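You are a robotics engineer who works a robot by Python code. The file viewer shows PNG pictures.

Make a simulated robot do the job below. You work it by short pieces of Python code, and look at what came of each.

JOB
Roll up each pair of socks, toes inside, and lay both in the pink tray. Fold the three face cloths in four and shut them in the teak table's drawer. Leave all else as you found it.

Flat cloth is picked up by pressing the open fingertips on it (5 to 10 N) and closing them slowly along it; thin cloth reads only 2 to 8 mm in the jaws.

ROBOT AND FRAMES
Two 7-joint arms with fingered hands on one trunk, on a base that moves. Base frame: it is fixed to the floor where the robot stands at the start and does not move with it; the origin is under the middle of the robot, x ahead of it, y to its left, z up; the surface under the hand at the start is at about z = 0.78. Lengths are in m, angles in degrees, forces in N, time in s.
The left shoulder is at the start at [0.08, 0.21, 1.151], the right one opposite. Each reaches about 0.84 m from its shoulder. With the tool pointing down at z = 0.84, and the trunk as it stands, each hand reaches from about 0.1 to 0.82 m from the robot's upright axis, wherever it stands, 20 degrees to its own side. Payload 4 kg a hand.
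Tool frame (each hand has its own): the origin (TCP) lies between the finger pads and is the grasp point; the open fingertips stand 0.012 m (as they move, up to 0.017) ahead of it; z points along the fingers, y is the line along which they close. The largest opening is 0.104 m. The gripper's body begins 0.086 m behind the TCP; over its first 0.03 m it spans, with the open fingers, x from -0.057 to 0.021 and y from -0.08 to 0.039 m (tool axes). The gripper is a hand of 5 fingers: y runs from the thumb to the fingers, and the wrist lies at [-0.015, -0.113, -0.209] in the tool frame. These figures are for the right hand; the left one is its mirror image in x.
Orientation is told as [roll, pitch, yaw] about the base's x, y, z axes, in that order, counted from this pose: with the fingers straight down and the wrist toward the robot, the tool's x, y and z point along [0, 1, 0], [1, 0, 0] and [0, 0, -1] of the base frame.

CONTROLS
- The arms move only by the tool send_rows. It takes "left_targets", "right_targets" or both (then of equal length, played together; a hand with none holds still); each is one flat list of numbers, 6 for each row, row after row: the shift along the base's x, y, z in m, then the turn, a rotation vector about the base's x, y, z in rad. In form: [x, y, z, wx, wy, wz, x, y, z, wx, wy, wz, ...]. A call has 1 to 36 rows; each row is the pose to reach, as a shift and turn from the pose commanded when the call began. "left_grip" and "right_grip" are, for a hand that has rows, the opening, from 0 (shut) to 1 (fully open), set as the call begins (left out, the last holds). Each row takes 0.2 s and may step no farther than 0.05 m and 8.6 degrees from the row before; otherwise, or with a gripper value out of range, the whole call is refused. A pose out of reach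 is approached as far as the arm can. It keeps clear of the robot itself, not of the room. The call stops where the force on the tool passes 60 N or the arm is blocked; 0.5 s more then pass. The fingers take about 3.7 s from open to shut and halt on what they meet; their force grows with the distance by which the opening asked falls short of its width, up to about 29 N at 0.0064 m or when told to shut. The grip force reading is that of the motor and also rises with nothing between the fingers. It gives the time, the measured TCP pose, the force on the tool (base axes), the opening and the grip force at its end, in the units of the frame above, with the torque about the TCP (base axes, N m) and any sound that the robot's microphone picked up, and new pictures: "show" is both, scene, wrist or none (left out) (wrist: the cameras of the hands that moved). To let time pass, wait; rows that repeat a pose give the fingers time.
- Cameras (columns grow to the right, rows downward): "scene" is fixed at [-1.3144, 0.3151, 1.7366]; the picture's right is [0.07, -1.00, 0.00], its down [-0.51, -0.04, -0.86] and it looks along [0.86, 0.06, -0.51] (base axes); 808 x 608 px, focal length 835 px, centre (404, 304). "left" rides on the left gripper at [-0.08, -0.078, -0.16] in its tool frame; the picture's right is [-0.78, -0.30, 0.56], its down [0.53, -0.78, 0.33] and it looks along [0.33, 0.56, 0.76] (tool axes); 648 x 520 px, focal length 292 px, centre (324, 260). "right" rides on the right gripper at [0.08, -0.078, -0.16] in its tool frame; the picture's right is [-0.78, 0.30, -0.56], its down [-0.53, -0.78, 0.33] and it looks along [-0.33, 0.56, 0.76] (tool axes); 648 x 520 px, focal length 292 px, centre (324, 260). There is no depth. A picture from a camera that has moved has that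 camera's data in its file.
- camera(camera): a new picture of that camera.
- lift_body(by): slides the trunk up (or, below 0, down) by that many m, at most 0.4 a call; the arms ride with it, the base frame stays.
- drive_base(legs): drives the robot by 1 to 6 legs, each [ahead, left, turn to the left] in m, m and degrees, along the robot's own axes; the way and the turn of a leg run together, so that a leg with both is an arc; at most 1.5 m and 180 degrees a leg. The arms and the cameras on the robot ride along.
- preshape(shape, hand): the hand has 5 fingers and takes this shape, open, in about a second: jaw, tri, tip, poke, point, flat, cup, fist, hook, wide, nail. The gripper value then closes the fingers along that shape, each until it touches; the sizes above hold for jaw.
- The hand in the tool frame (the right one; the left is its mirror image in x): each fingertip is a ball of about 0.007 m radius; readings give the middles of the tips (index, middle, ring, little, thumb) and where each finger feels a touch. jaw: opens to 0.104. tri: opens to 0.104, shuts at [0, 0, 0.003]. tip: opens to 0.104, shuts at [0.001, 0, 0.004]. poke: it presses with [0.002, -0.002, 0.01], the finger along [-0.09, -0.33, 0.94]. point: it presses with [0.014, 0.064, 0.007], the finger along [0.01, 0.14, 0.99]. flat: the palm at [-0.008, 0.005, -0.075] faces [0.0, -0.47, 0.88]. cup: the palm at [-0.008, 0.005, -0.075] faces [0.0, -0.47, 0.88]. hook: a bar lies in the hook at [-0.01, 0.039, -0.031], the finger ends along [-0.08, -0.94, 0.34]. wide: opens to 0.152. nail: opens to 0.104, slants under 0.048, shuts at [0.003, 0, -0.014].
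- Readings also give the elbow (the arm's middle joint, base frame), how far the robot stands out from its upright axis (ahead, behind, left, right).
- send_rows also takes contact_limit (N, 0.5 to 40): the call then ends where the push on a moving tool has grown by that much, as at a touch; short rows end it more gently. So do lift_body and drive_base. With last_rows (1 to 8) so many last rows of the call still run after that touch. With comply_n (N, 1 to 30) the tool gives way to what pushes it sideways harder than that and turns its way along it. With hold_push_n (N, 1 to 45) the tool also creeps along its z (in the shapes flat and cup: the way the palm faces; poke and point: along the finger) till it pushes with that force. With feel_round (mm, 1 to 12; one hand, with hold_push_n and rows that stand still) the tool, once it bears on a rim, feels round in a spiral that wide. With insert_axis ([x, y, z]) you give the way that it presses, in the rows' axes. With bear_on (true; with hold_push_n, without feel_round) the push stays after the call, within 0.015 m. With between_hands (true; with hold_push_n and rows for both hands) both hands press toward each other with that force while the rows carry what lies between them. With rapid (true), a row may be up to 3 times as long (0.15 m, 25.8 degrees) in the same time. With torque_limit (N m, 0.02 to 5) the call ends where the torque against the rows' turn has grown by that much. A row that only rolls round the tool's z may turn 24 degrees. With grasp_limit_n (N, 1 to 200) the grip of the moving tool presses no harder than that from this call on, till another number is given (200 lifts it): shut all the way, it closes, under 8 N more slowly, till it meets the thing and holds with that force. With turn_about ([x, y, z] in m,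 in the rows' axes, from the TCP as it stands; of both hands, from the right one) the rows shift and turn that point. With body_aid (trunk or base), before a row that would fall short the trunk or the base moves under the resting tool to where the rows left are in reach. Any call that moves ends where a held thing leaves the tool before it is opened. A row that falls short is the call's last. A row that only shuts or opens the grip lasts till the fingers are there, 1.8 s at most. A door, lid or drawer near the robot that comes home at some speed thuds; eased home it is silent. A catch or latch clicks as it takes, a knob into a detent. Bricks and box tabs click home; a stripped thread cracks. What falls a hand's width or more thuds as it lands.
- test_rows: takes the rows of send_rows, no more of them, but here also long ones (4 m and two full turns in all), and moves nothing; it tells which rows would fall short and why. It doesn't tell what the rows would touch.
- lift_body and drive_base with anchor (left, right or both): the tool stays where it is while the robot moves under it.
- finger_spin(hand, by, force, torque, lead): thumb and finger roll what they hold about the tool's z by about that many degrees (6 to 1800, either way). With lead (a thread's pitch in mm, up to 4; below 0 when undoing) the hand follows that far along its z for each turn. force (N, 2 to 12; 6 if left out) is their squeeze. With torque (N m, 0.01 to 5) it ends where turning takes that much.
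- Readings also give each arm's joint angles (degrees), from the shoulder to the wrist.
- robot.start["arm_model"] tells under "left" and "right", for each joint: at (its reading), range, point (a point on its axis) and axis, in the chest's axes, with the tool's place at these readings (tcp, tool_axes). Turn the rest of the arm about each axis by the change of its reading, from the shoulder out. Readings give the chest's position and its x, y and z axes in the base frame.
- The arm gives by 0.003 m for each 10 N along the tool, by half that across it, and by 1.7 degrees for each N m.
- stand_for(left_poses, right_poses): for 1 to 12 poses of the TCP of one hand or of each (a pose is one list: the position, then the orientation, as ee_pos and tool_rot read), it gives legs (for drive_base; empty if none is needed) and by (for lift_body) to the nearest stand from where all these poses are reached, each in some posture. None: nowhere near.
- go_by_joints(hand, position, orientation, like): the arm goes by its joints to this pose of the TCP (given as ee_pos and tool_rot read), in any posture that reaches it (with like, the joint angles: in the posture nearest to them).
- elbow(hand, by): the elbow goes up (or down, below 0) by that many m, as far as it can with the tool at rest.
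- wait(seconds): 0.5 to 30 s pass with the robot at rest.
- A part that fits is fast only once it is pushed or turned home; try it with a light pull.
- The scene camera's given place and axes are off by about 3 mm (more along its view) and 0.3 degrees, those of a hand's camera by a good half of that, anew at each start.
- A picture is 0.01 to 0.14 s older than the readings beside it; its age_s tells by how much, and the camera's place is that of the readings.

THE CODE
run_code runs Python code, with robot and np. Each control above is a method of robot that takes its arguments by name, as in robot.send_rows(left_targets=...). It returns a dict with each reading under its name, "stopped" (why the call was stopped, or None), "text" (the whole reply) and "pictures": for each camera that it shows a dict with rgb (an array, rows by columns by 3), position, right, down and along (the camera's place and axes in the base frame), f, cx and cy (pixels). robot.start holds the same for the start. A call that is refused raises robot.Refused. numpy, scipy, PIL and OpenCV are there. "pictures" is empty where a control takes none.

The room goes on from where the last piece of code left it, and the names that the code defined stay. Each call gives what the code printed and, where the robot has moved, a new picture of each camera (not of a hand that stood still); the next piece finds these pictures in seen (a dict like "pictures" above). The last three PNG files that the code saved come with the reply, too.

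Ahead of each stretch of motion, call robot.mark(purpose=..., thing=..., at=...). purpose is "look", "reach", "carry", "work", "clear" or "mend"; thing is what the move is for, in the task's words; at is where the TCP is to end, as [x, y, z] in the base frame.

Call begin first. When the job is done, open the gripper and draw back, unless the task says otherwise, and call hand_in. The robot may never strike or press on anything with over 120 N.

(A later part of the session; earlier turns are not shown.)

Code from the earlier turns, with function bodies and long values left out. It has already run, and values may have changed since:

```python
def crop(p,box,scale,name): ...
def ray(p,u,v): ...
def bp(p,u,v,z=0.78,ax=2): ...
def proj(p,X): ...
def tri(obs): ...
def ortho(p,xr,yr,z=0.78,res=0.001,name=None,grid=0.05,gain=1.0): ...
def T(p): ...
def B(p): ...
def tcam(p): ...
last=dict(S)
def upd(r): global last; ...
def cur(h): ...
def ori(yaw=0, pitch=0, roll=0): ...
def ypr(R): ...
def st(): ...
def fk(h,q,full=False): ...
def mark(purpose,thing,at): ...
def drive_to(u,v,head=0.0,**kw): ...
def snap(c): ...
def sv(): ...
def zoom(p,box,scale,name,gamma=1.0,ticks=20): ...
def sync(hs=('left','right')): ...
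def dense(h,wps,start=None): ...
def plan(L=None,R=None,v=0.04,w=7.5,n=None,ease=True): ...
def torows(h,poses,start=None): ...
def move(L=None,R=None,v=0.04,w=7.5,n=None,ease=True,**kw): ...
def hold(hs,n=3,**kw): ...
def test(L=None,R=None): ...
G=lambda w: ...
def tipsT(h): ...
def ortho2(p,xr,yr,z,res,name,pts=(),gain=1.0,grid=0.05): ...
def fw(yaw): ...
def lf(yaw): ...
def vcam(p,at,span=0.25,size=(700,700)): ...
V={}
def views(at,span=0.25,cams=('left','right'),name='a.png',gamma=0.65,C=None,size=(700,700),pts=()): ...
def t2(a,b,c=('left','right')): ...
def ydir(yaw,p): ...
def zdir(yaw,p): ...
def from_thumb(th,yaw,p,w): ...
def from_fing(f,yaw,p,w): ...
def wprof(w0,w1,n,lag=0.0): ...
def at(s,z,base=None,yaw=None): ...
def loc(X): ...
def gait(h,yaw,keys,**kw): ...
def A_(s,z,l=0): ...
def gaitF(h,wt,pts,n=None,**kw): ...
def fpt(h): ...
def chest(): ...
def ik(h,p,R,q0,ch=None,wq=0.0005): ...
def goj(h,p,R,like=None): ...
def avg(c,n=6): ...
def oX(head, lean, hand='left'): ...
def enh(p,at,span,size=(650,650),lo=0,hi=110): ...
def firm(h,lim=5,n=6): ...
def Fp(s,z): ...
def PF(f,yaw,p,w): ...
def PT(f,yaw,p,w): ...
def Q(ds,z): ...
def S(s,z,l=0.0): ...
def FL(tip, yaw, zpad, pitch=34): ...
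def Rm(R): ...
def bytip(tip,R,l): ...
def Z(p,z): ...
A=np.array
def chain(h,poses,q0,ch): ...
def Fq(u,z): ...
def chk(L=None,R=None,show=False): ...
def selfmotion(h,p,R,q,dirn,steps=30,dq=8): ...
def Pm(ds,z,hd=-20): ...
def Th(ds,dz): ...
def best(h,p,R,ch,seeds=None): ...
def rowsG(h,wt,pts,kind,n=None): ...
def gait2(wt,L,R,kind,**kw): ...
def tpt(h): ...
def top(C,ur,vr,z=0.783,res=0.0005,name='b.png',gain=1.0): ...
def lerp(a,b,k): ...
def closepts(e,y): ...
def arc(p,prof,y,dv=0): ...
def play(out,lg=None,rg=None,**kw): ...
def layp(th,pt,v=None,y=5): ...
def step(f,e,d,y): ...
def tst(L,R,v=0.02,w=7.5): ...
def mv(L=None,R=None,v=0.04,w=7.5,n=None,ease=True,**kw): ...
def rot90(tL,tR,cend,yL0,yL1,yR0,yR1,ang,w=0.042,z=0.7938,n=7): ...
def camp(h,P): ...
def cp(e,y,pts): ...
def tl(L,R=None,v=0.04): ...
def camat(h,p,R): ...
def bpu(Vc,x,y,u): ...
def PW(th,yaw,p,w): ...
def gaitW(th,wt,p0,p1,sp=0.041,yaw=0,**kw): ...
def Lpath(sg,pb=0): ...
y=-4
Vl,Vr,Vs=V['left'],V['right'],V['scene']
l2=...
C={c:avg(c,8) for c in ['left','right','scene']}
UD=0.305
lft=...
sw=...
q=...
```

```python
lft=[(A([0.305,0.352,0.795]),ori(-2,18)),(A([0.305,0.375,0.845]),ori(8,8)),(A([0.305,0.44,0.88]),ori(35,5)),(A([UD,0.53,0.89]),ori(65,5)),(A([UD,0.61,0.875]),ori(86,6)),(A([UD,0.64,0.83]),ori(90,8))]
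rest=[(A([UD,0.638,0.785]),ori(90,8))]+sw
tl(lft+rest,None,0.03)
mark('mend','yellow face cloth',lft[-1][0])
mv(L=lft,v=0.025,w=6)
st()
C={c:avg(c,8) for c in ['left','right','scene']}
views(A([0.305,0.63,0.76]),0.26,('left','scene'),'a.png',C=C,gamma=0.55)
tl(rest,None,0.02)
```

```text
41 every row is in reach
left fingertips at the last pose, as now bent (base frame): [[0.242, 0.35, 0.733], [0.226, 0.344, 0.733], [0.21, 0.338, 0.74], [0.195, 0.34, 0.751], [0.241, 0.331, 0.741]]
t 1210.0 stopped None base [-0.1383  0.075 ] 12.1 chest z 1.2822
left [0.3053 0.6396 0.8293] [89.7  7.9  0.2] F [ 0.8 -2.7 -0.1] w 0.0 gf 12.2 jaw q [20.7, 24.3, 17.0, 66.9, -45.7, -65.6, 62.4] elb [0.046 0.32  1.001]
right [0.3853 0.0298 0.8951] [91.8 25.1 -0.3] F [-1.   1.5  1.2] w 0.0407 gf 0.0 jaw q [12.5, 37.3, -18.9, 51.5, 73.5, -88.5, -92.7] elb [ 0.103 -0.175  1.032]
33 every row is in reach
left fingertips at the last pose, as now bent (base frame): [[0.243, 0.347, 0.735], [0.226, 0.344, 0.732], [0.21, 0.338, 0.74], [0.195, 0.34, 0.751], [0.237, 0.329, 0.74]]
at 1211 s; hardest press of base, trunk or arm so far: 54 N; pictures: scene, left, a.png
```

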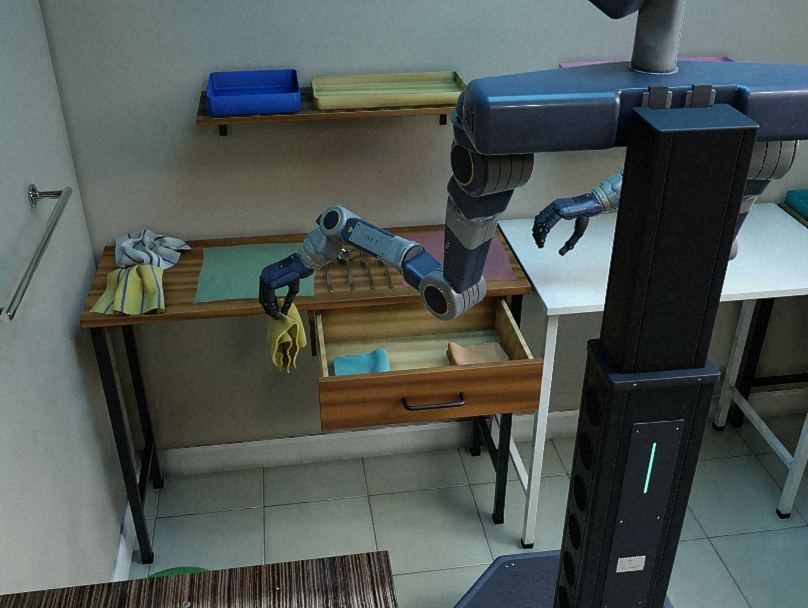

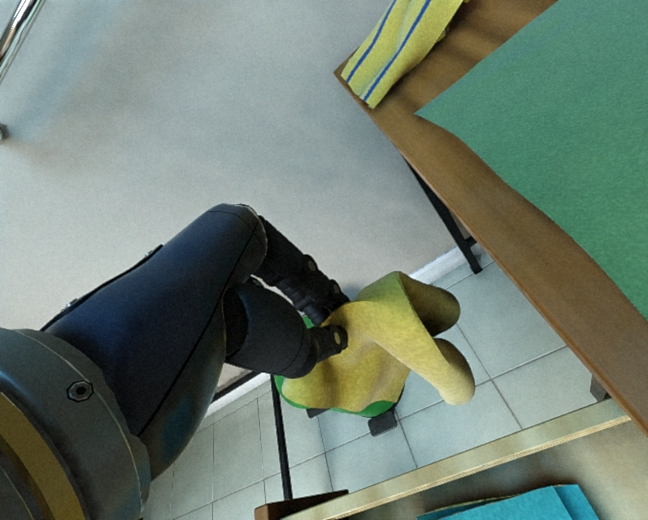

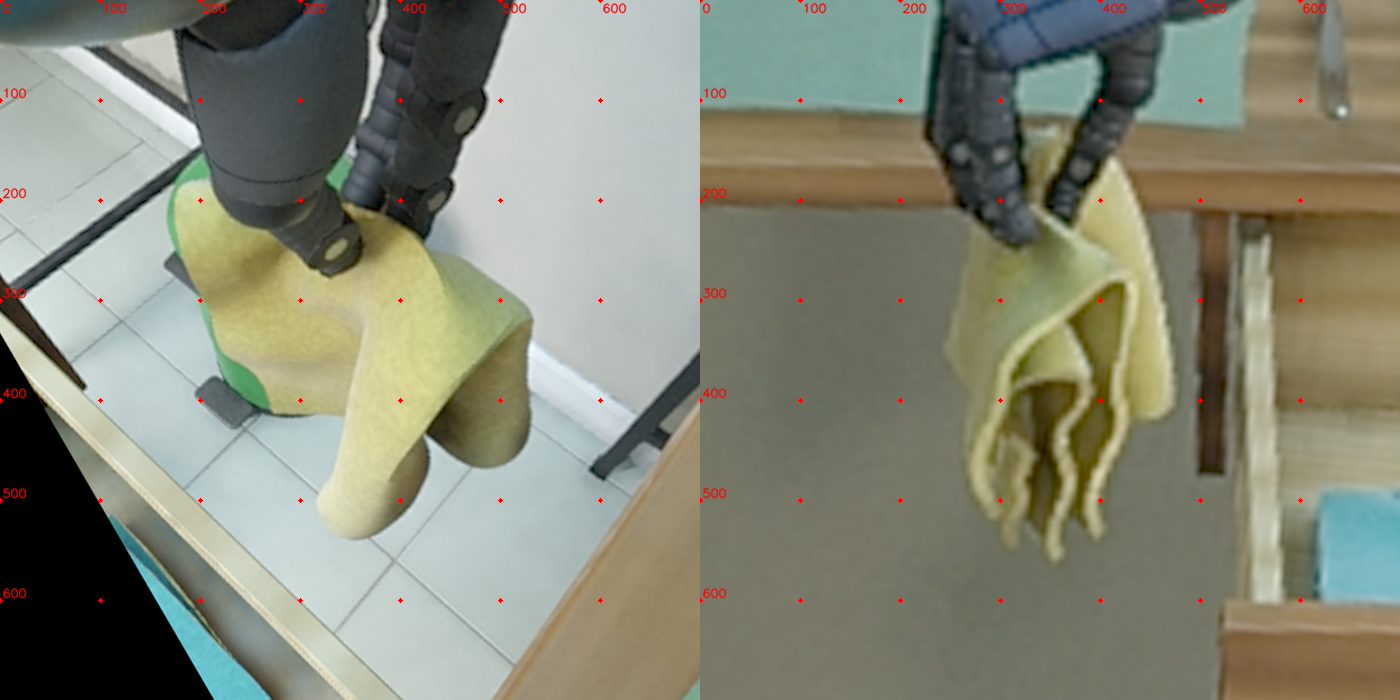

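```python
Vl,Vs=V['left'],V['scene']
print('back tube',tri([(Vl,345,530),(Vs,460,412)]))
print('front tube',tri([(Vl,490,462),(Vs,262,375)]))
print('fold free end',tri([(Vl,180,190),(Vs,425,283)]))
print('fold tube end',tri([(Vl,528,318),(Vs,335,135)]))
for q in ((275,413),(215,335),(240,385)): print('back free',q,tri([(Vl,*q),(Vs,397,540)]))
for q in ((295,515),(312,548),(355,560),(397,540),(385,380),(300,385)): print(q,[bpu(Vs,*q,u) for u in (0.24,0.26,0.28)])
print(bp(Vl,10,335,0.74),bp(Vl,385,695,0.74),bp(Vl,0,355,0.74),bp(Vl,360,697,0.74))
```

```text
back tube (array([0.3399, 0.5888, 0.7101]), [np.float64(3.6311401126488726e-05), np.float64(3.6311401126425436e-05)])
front tube (array([0.3663, 0.6596, 0.7052]), [np.float64(0.006825119578877258), np.float64(0.0068251195788773845)])
fold free end (array([0.2535, 0.6058, 0.8234]), [np.float64(0.004091818560564038), np.float64(0.0040918185605641295)])
fold tube end (array([0.3573, 0.6395, 0.8238]), [np.float64(0.0031295886089639205), np.float64(0.003129588608963955)])
back free (275, 413) (array([0.2769, 0.6107, 0.6937]), [np.float64(0.001044395772486273), np.float64(0.0010443957724866034)])
back free (215, 335) (array([0.2401, 0.6115, 0.7197]), [np.float64(0.0003420177601061809), np.float64(0.00034201776010599086)])
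back free (240, 385) (array([0.2598, 0.6087, 0.7051]), [np.float64(0.002807636871859105), np.float64(0.002807636871859165)])
(295, 515) [array([0.24  , 0.6483, 0.7301]), array([0.26  , 0.6491, 0.7163]), array([0.28  , 0.6499, 0.7025])]
(312, 548) [array([0.24  , 0.6422, 0.7156]), array([0.26  , 0.6429, 0.7016]), array([0.28  , 0.6436, 0.6875])]
(355, 560) [array([0.24  , 0.6265, 0.7105]), array([0.26  , 0.627 , 0.6964]), array([0.28  , 0.6275, 0.6823])]
(397, 540) [array([0.24  , 0.6111, 0.7197]), array([0.26  , 0.6114, 0.7057]), array([0.28  , 0.6117, 0.6918])]
(385, 380) [array([0.24  , 0.6158, 0.7892]), array([0.26  , 0.6161, 0.7762]), array([0.28  , 0.6165, 0.7632])]
(300, 385) [array([0.24  , 0.6462, 0.7866]), array([0.26  , 0.6469, 0.7735]), array([0.28  , 0.6477, 0.7605])]
[0.1894 0.5495 0.74  ] [0.3894 0.5536 0.74  ] [0.1944 0.5414 0.74  ] [0.3839 0.5479 0.74  ]
at 1211 s; hardest press of base, trunk or arm so far: 54 N; pictures: none, as the robot has not moved
```

```python
s1=[(A([0.318,0.638,0.80]),ori(98,20)),(A([0.322,0.622,0.779]),ori(103,27)),(A([0.314,0.585,0.776]),ori(102,27)),(A([0.303,0.548,0.776]),ori(97,25))]
s2=[(A([0.303,0.515,0.769]),ori(92,22)),(A([UD,0.49,0.75]),ori(90,18))]
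s3=[(A([UD,0.47,0.732]),ori(90,15)),(A([UD,0.44,0.725]),ori(90,12)),(A([UD,0.37,0.72]),ori(90,10)),(A([UD,0.315,0.695]),ori(90,0)),(A([UD,0.292,0.671]),ori(90,-12)),(A([UD,0.278,0.678]),ori(90,-25)),(A([UD,0.285,0.74]),ori(90,-15))]
tl(s1+s2+s3,None,0.02)
mark('work','yellow face cloth',s1[-1][0])
mv(L=s1,v=0.011,w=5)
st()
C={c:avg(c,8) for c in ['left','right','scene']}
views(A([0.305,0.57,0.73]),0.22,('left','scene'),'a.png',C=C,gamma=0.55)
```

```text
33 every row is in reach
left fingertips at the last pose, as now bent (base frame): [[0.243, 0.347, 0.735], [0.226, 0.344, 0.732], [0.21, 0.338, 0.74], [0.195, 0.34, 0.751], [0.237, 0.329, 0.74]]
t 1214.2 stopped None base [-0.1383  0.075 ] 12.1 chest z 1.2823
left [0.303  0.5473 0.7754] [96.9 25.1  0.2] F [ 2.   0.3 -0.9] w 0.0 gf 12.1 jaw q [5.6, 19.3, 8.4, 52.8, -67.4, -77.2, 103.8] elb [0.024 0.293 0.993]
right [0.3853 0.0295 0.8951] [91.8 25.1 -0.3] F [-1.   1.6  1.3] w 0.0407 gf 0.1 jaw q [12.5, 37.3, -18.9, 51.5, 73.5, -88.5, -92.7] elb [ 0.103 -0.175  1.032]
at 1215 s; hardest press of base, trunk or arm so far: 54 N; pictures: scene, left, a.png
```

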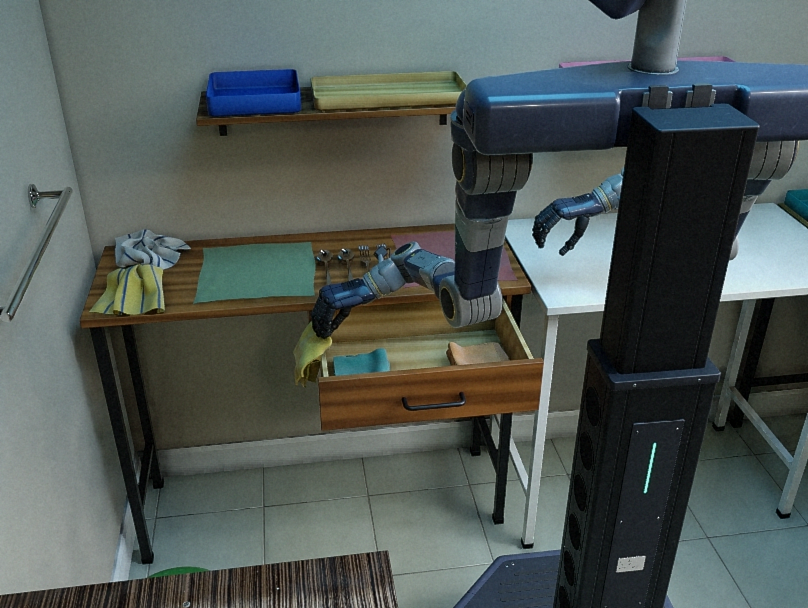

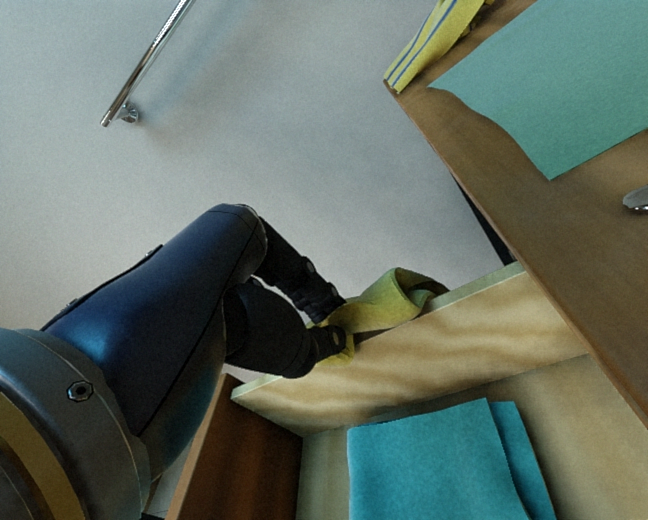

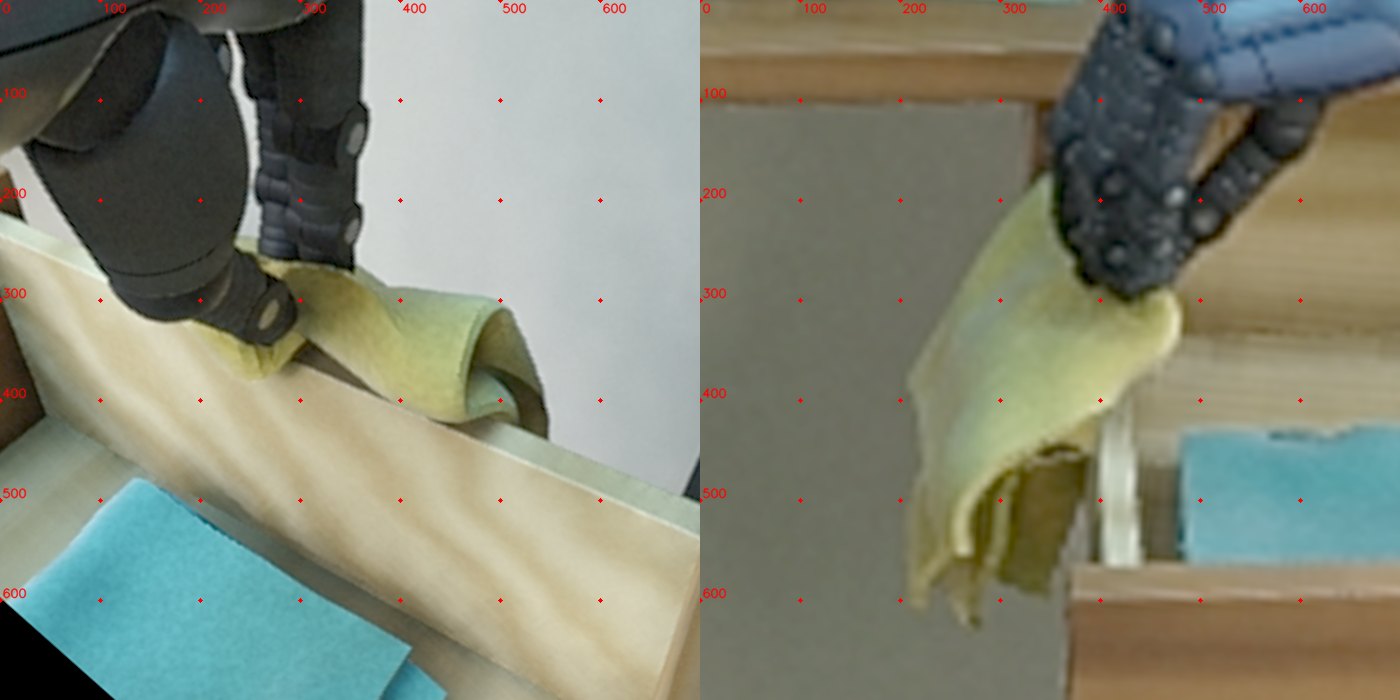

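```python
C0={c:avg(c,16) for c in ['left','scene']}
views(A([0.27,0.565,0.735]),0.14,('left','scene'),'c.png',C=C0,gamma=0.45)
s2=[(A([0.305,0.52,0.770]),ori(92,22)),(A([0.308,0.50,0.762]),ori(88,18))]
mv(L=s2,v=0.009,w=5)
st()
C={c:avg(c,12) for c in ['left','right','scene']}
views(A([0.305,0.54,0.735]),0.2,('left','scene'),'a.png',C=C,gamma=0.5)
views(A([0.305,0.54,0.735]),0.25,('right',),'b.png',C=C,gamma=0.5)
```

```text
t 1216.9 stopped None base [-0.1383  0.075 ] 12.1 chest z 1.2822
left [0.3081 0.4991 0.7612] [87.9 18.1  0.2] F [ 2.3 -0.5 -0.4] w 0.0 gf 12.1 jaw q [1.5, 13.0, 7.2, 61.8, -59.2, -73.5, 97.3] elb [-0.007  0.287  0.986]
right [0.3853 0.0294 0.8952] [91.8 25.1 -0.3] F [-1.   1.6  1.3] w 0.0407 gf 0.0 jaw q [12.5, 37.3, -18.9, 51.5, 73.5, -88.5, -92.7] elb [ 0.103 -0.175  1.032]
at 1217 s; hardest press of base, trunk or arm so far: 54 N; pictures: scene, left, c.png, a.png, b.png
```

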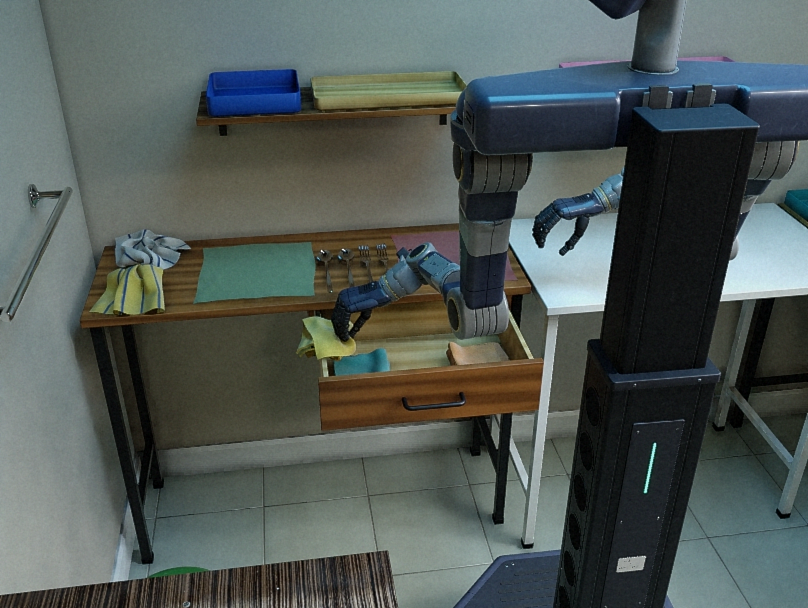

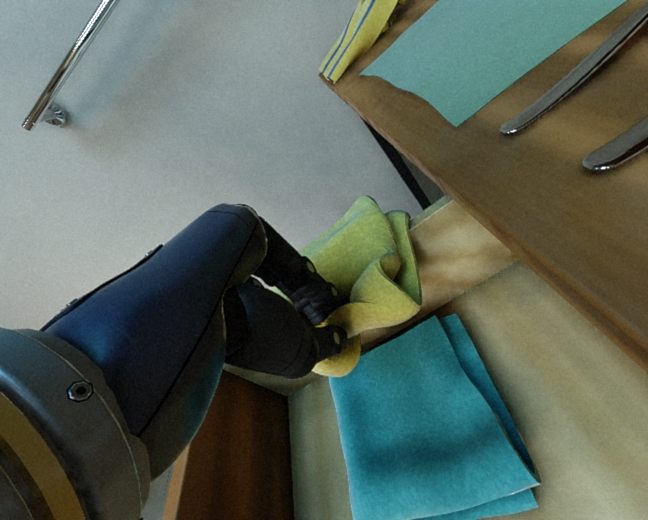

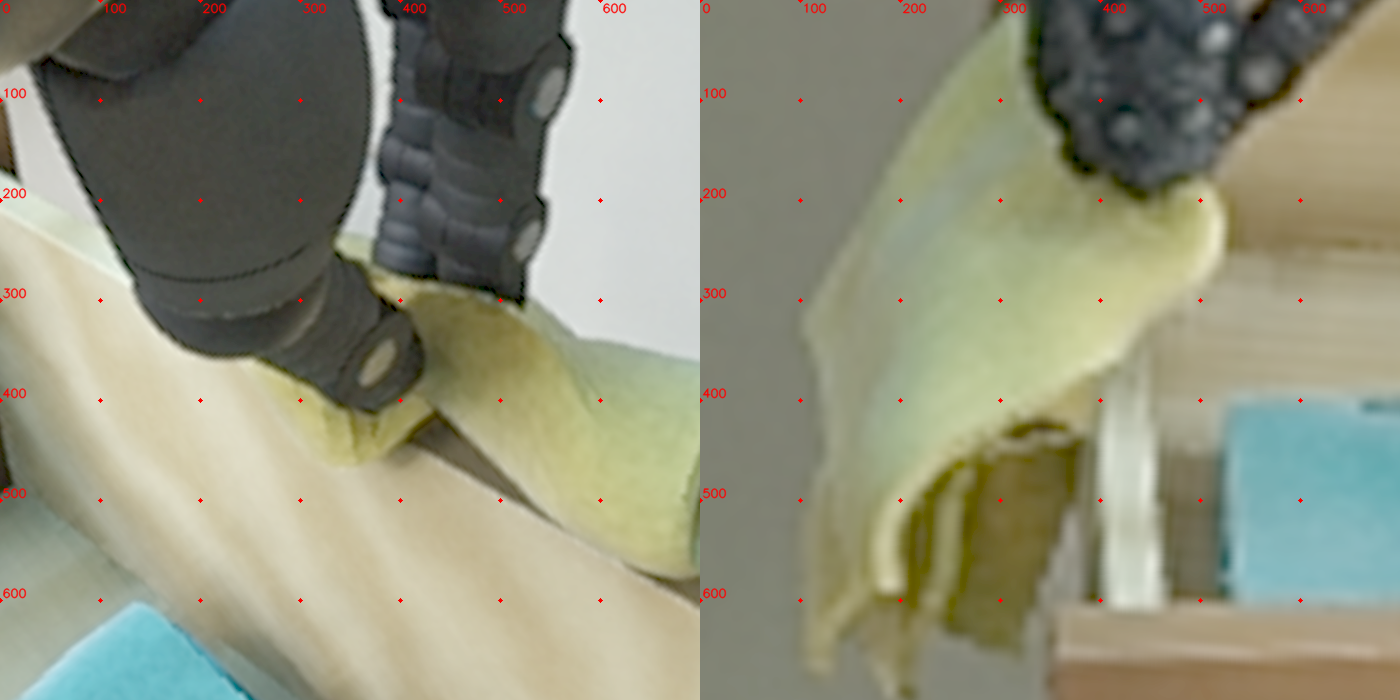

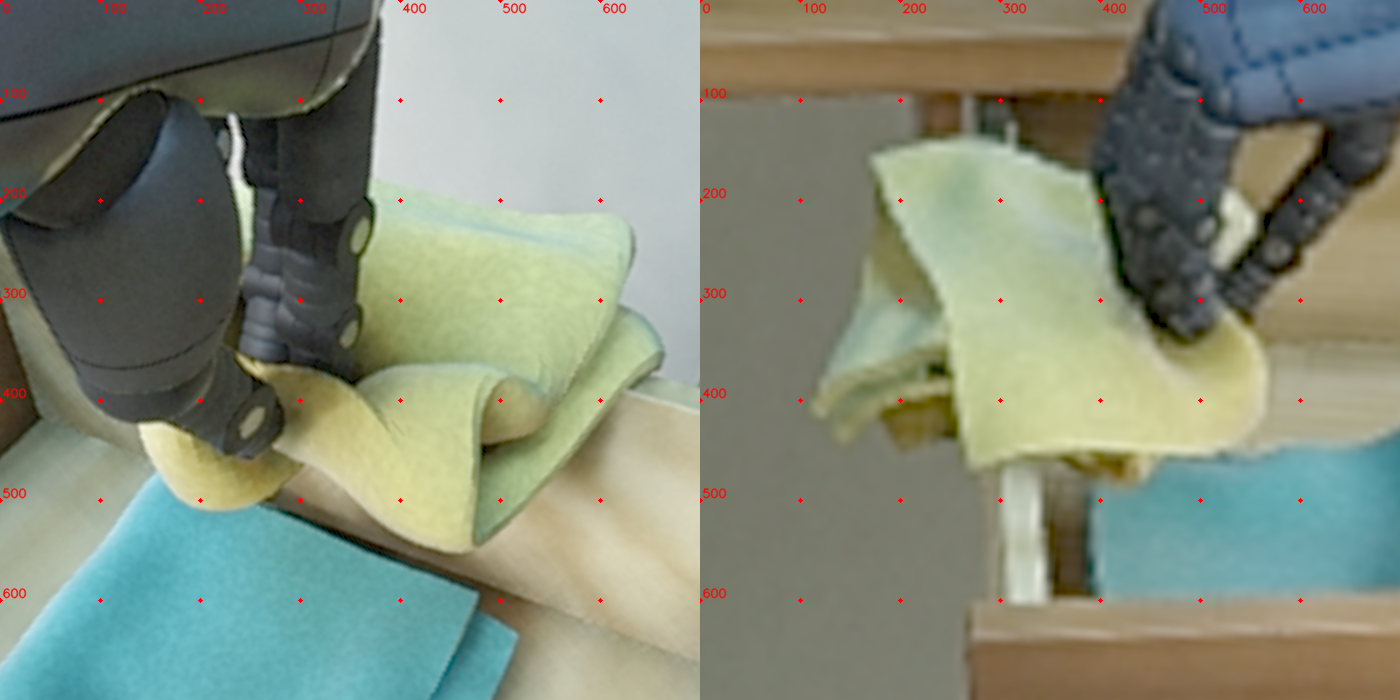

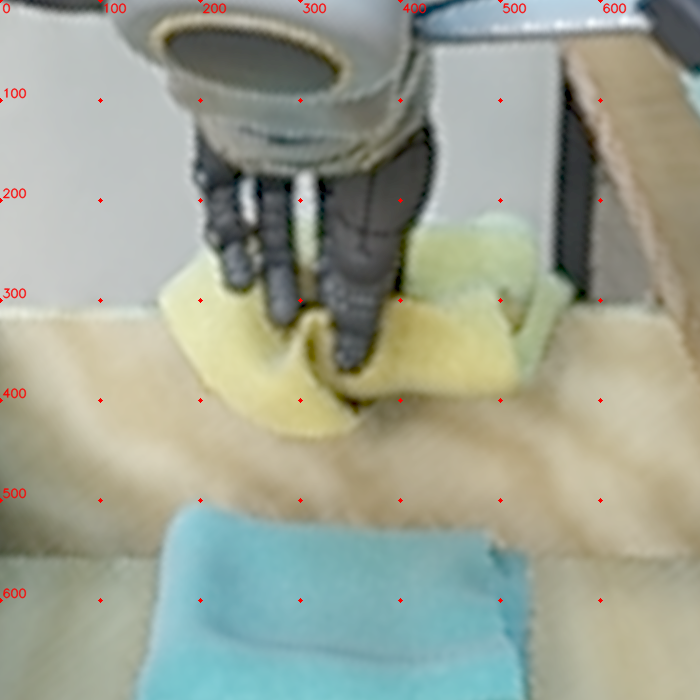

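```python
s3=[(A([0.308,0.475,0.748]),ori(88,10)),(A([0.308,0.452,0.735]),ori(88,2)),(A([0.308,0.42,0.733]),ori(88,-5))]
tl(s3+[(A([UD,0.37,0.72]),ori(90,-5)),(A([UD,0.315,0.695]),ori(90,-8)),(A([UD,0.292,0.671]),ori(90,-12)),(A([UD,0.278,0.678]),ori(90,-25))],None,0.02)
mark('carry','yellow face cloth',[UD,0.292,0.671])
mv(L=s3,v=0.010,w=5)
st()
C={c:avg(c,12) for c in ['left','right','scene']}
views(A([0.305,0.45,0.70]),0.2,('left','scene'),'a.png',C=C,gamma=0.5)
views(A([0.305,0.45,0.70]),0.22,('right',),'b.png',C=C,gamma=0.5)
```

```text
17 every row is in reach
left fingertips at the last pose, as now bent (base frame): [[0.243, 0.339, 0.673], [0.227, 0.336, 0.67], [0.211, 0.331, 0.678], [0.196, 0.334, 0.688], [0.238, 0.322, 0.68]]
t 1220.2 stopped None base [-0.1383  0.075 ] 12.1 chest z 1.2822
left [0.3077 0.4195 0.7328] [87.9 -5.   0.3] F [ 1.3 -0.7 -1.8] w 0.0 gf 11.9 jaw q [-1.2, 12.9, 10.2, 67.2, -34.8, -76.3, 86.9] elb [-0.008  0.283  0.985]
right [0.3853 0.0294 0.8952] [91.8 25.1 -0.3] F [-1.   1.6  1.3] w 0.0407 gf 0.1 jaw q [12.5, 37.3, -18.9, 51.5, 73.5, -88.5, -92.7] elb [ 0.103 -0.175  1.032]
at 1220 s; hardest press of base, trunk or arm so far: 54 N; pictures: scene, left, a.png, b.png
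```

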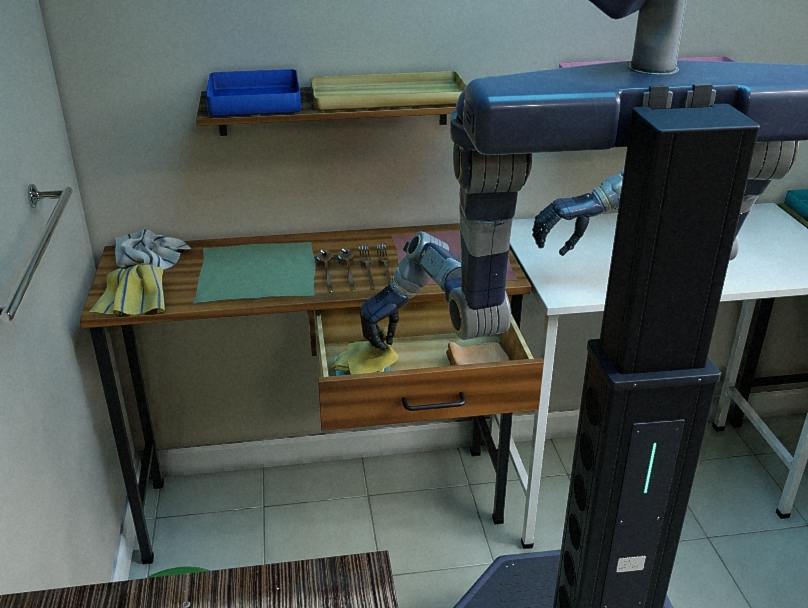

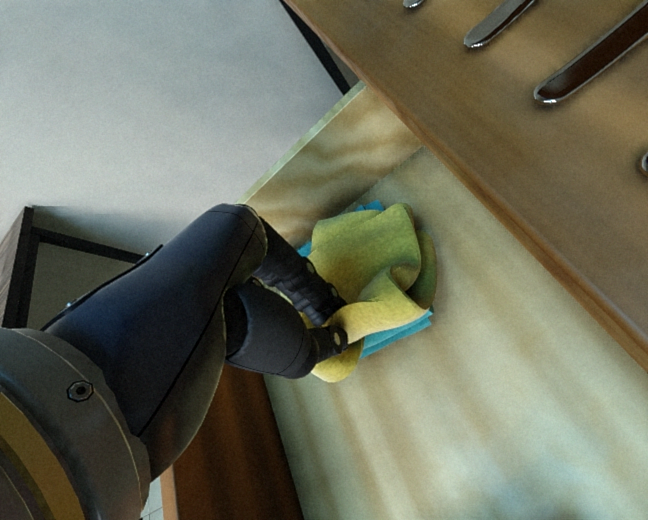

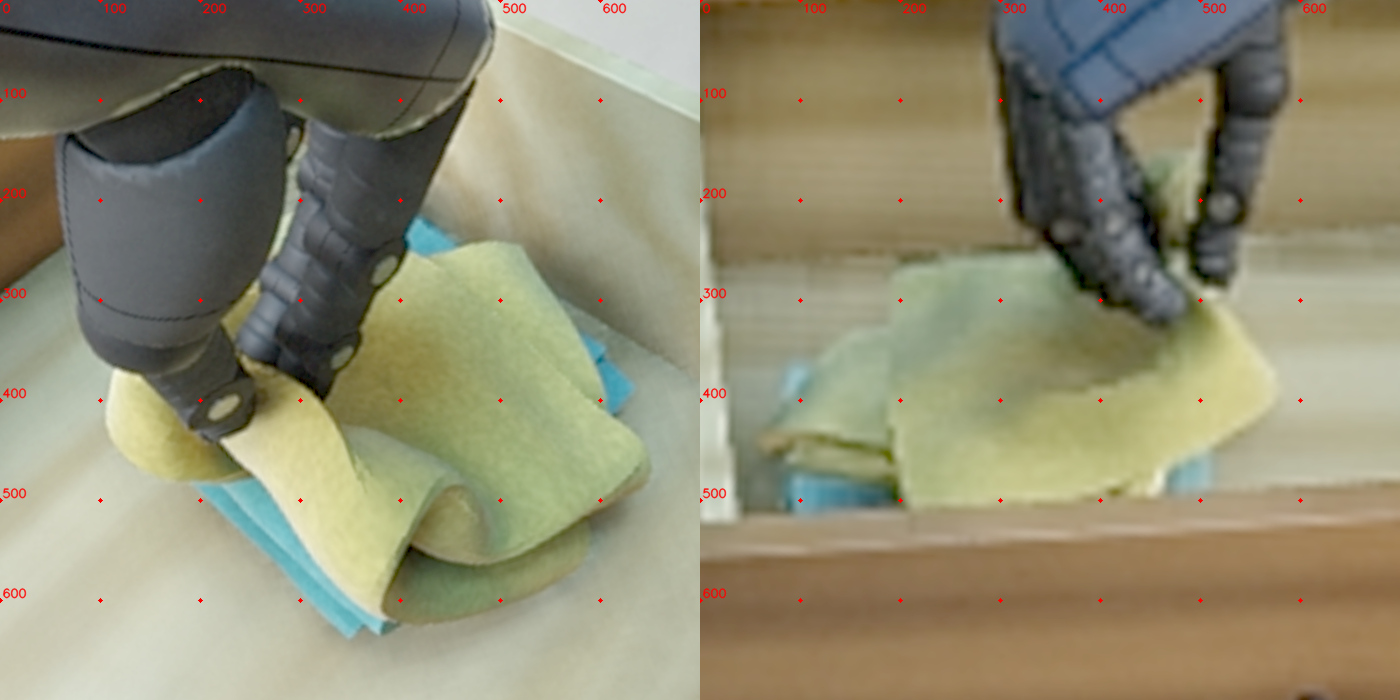

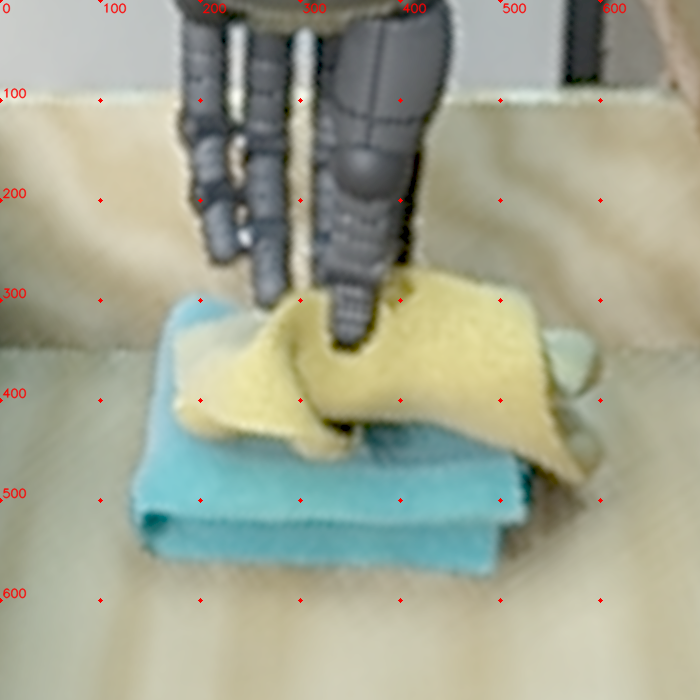

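```python
C={c:avg(c,20) for c in ['left','right','scene']}
views(A([0.285,0.425,0.70]),0.14,('left','right'),'a.png',C=C,gamma=0.5)
views(A([0.285,0.44,0.70]),0.2,('scene',),'b.png',C=C,gamma=0.5)
print(tipsT('left'))
```

```text
[[0.3125 0.4211 0.7288]
 [0.2963 0.4239 0.7264]
 [0.2801 0.4201 0.7326]
 [0.2662 0.4232 0.7453]
 [0.3042 0.4048 0.7303]]
at 1220 s; hardest press of base, trunk or arm so far: 54 N; pictures: a.png, b.png
```

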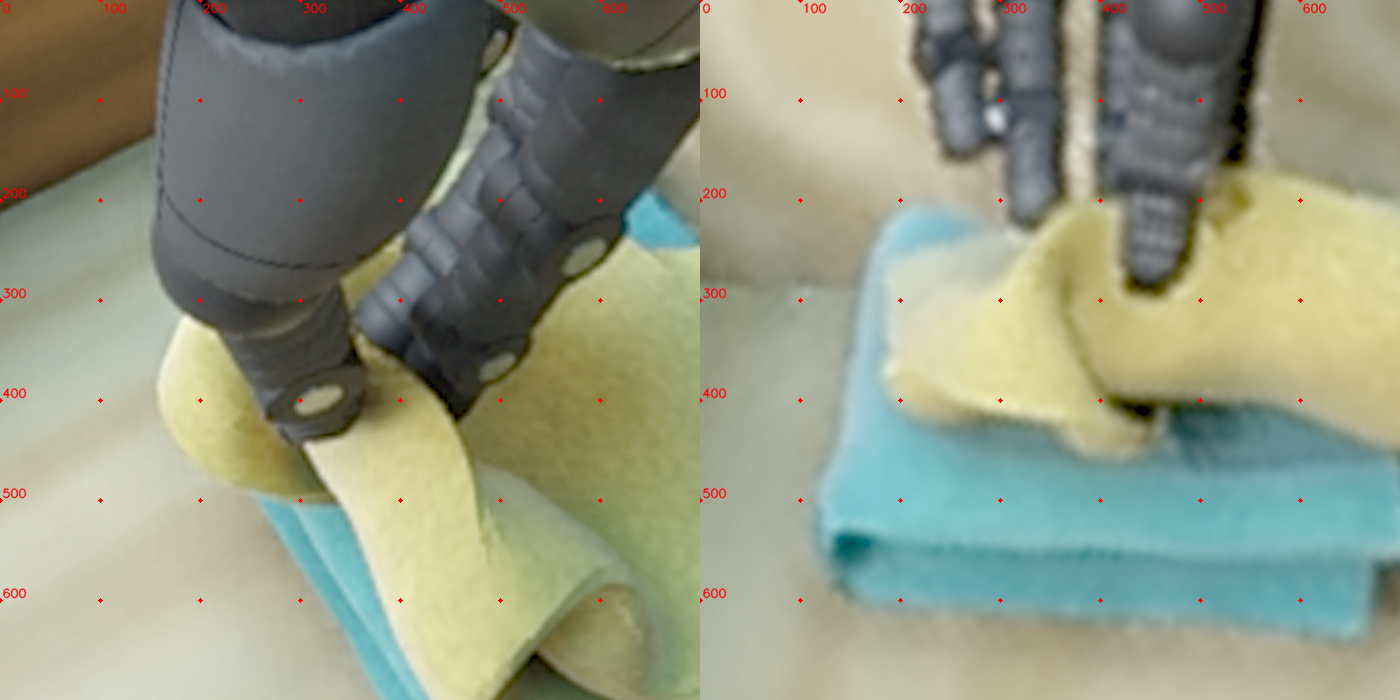

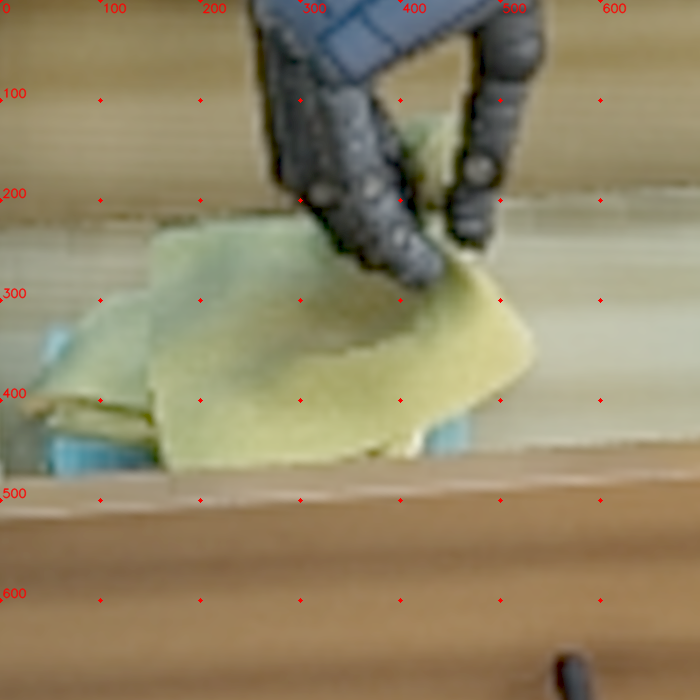

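```python
s4=[(A([0.30,0.385,0.737]),ori(88,-7)),(A([0.285,0.345,0.735]),ori(90,-10))]
mv(L=s4,v=0.011,w=5)
st()
C={c:avg(c,12) for c in ['left','right','scene']}
views(A([0.29,0.375,0.69]),0.2,('left','right'),'a.png',C=C,gamma=0.5)
views(A([0.29,0.39,0.70]),0.22,('scene',),'b.png',C=C,gamma=0.5)
```

```text
t 1222.8 stopped None base [-0.1383  0.075 ] 12.1 chest z 1.2822
left [0.2848 0.3442 0.7349] [ 90.  -10.1   0.3] F [ 2.5 -0.6  0. ] w 0.0 gf 12.1 jaw q [-9.0, 8.6, 7.1, 73.7, -28.1, -84.3, 95.6] elb [-0.031  0.282  0.983]
right [0.3854 0.0293 0.8951] [91.8 25.1 -0.2] F [-1.1  1.7  1.2] w 0.0407 gf 0.1 jaw q [12.5, 37.3, -18.9, 51.4, 73.5, -88.5, -92.7] elb [ 0.103 -0.175  1.032]
at 1223 s; hardest press of base, trunk or arm so far: 54 N; pictures: scene, left, a.png, b.png
```

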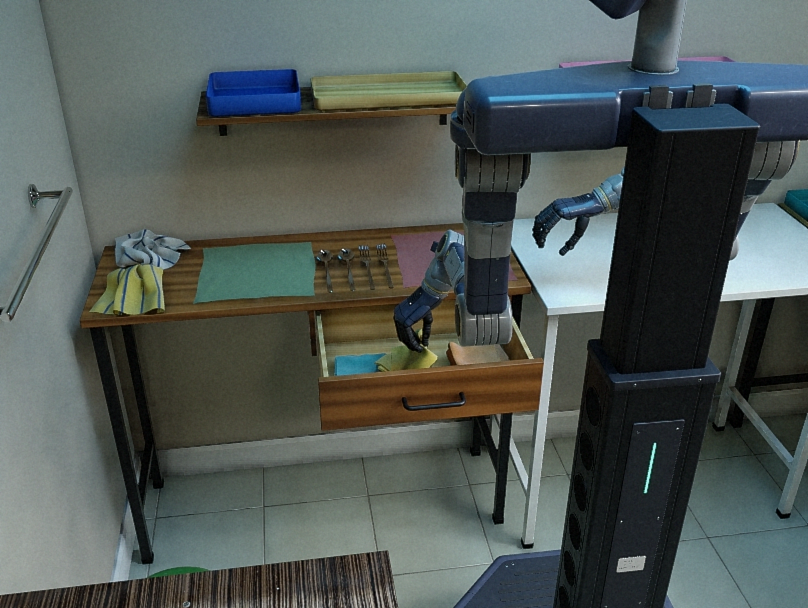

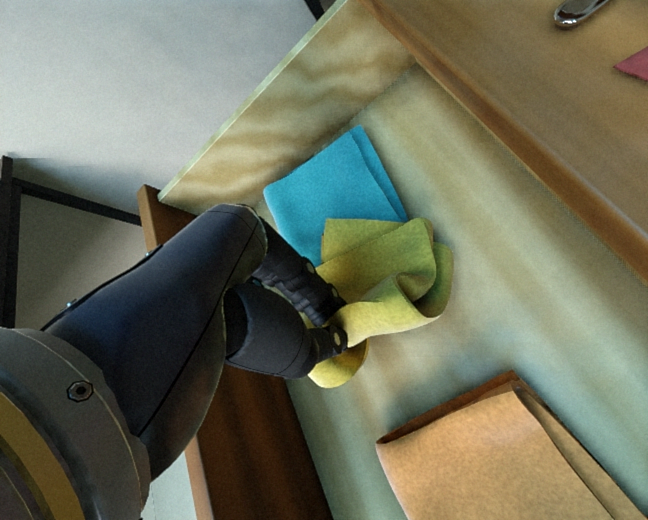

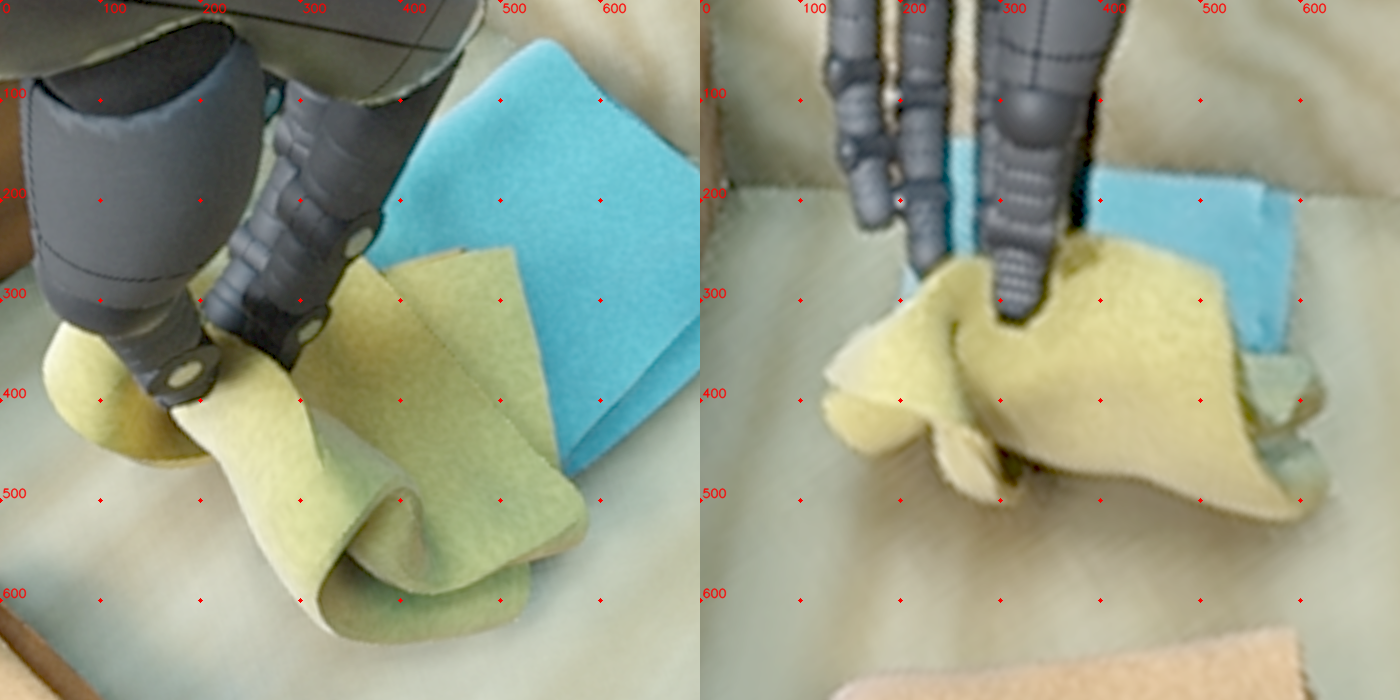

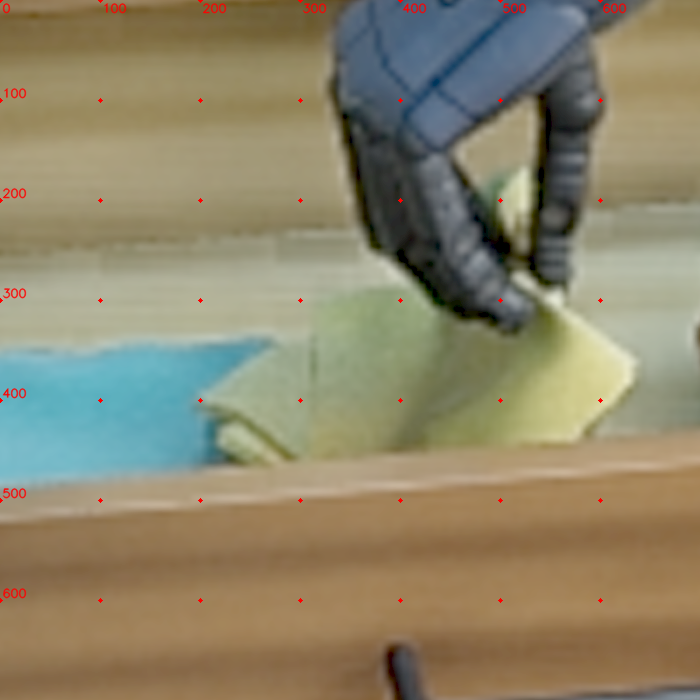

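```python
h1=[(A([0.295,0.36,0.775]),ori(90,-16)),(A([0.30,0.41,0.835]),ori(90,-22))]
mark('mend','yellow face cloth',h1[-1][0])
mv(L=h1,v=0.016,w=5)
st()
C={c:avg(c,12) for c in ['left','right','scene']}
views(A([0.30,0.39,0.77]),0.22,('left','right'),'a.png',C=C,gamma=0.5)
views(A([0.30,0.39,0.77]),0.22,('scene',),'b.png',C=C,gamma=0.5)
```

```text
t 1225.8 stopped None base [-0.1383  0.075 ] 12.1 chest z 1.2822
left [0.3005 0.4098 0.8351] [ 89.8 -21.9   0.1] F [ 0.1 -2.7 -1.2] w 0.0 gf 12.5 jaw q [3.6, 16.3, 15.5, 86.7, -18.7, -97.0, 68.3] elb [0.011 0.286 0.989]
right [0.3853 0.0294 0.8951] [91.8 25.1 -0.2] F [-1.   1.6  1.2] w 0.0407 gf 0.0 jaw q [12.5, 37.3, -18.9, 51.5, 73.5, -88.5, -92.7] elb [ 0.103 -0.175  1.032]
at 1228 s; hardest press of base, trunk or arm so far: 54 N; pictures: scene, left, a.png, b.png
```

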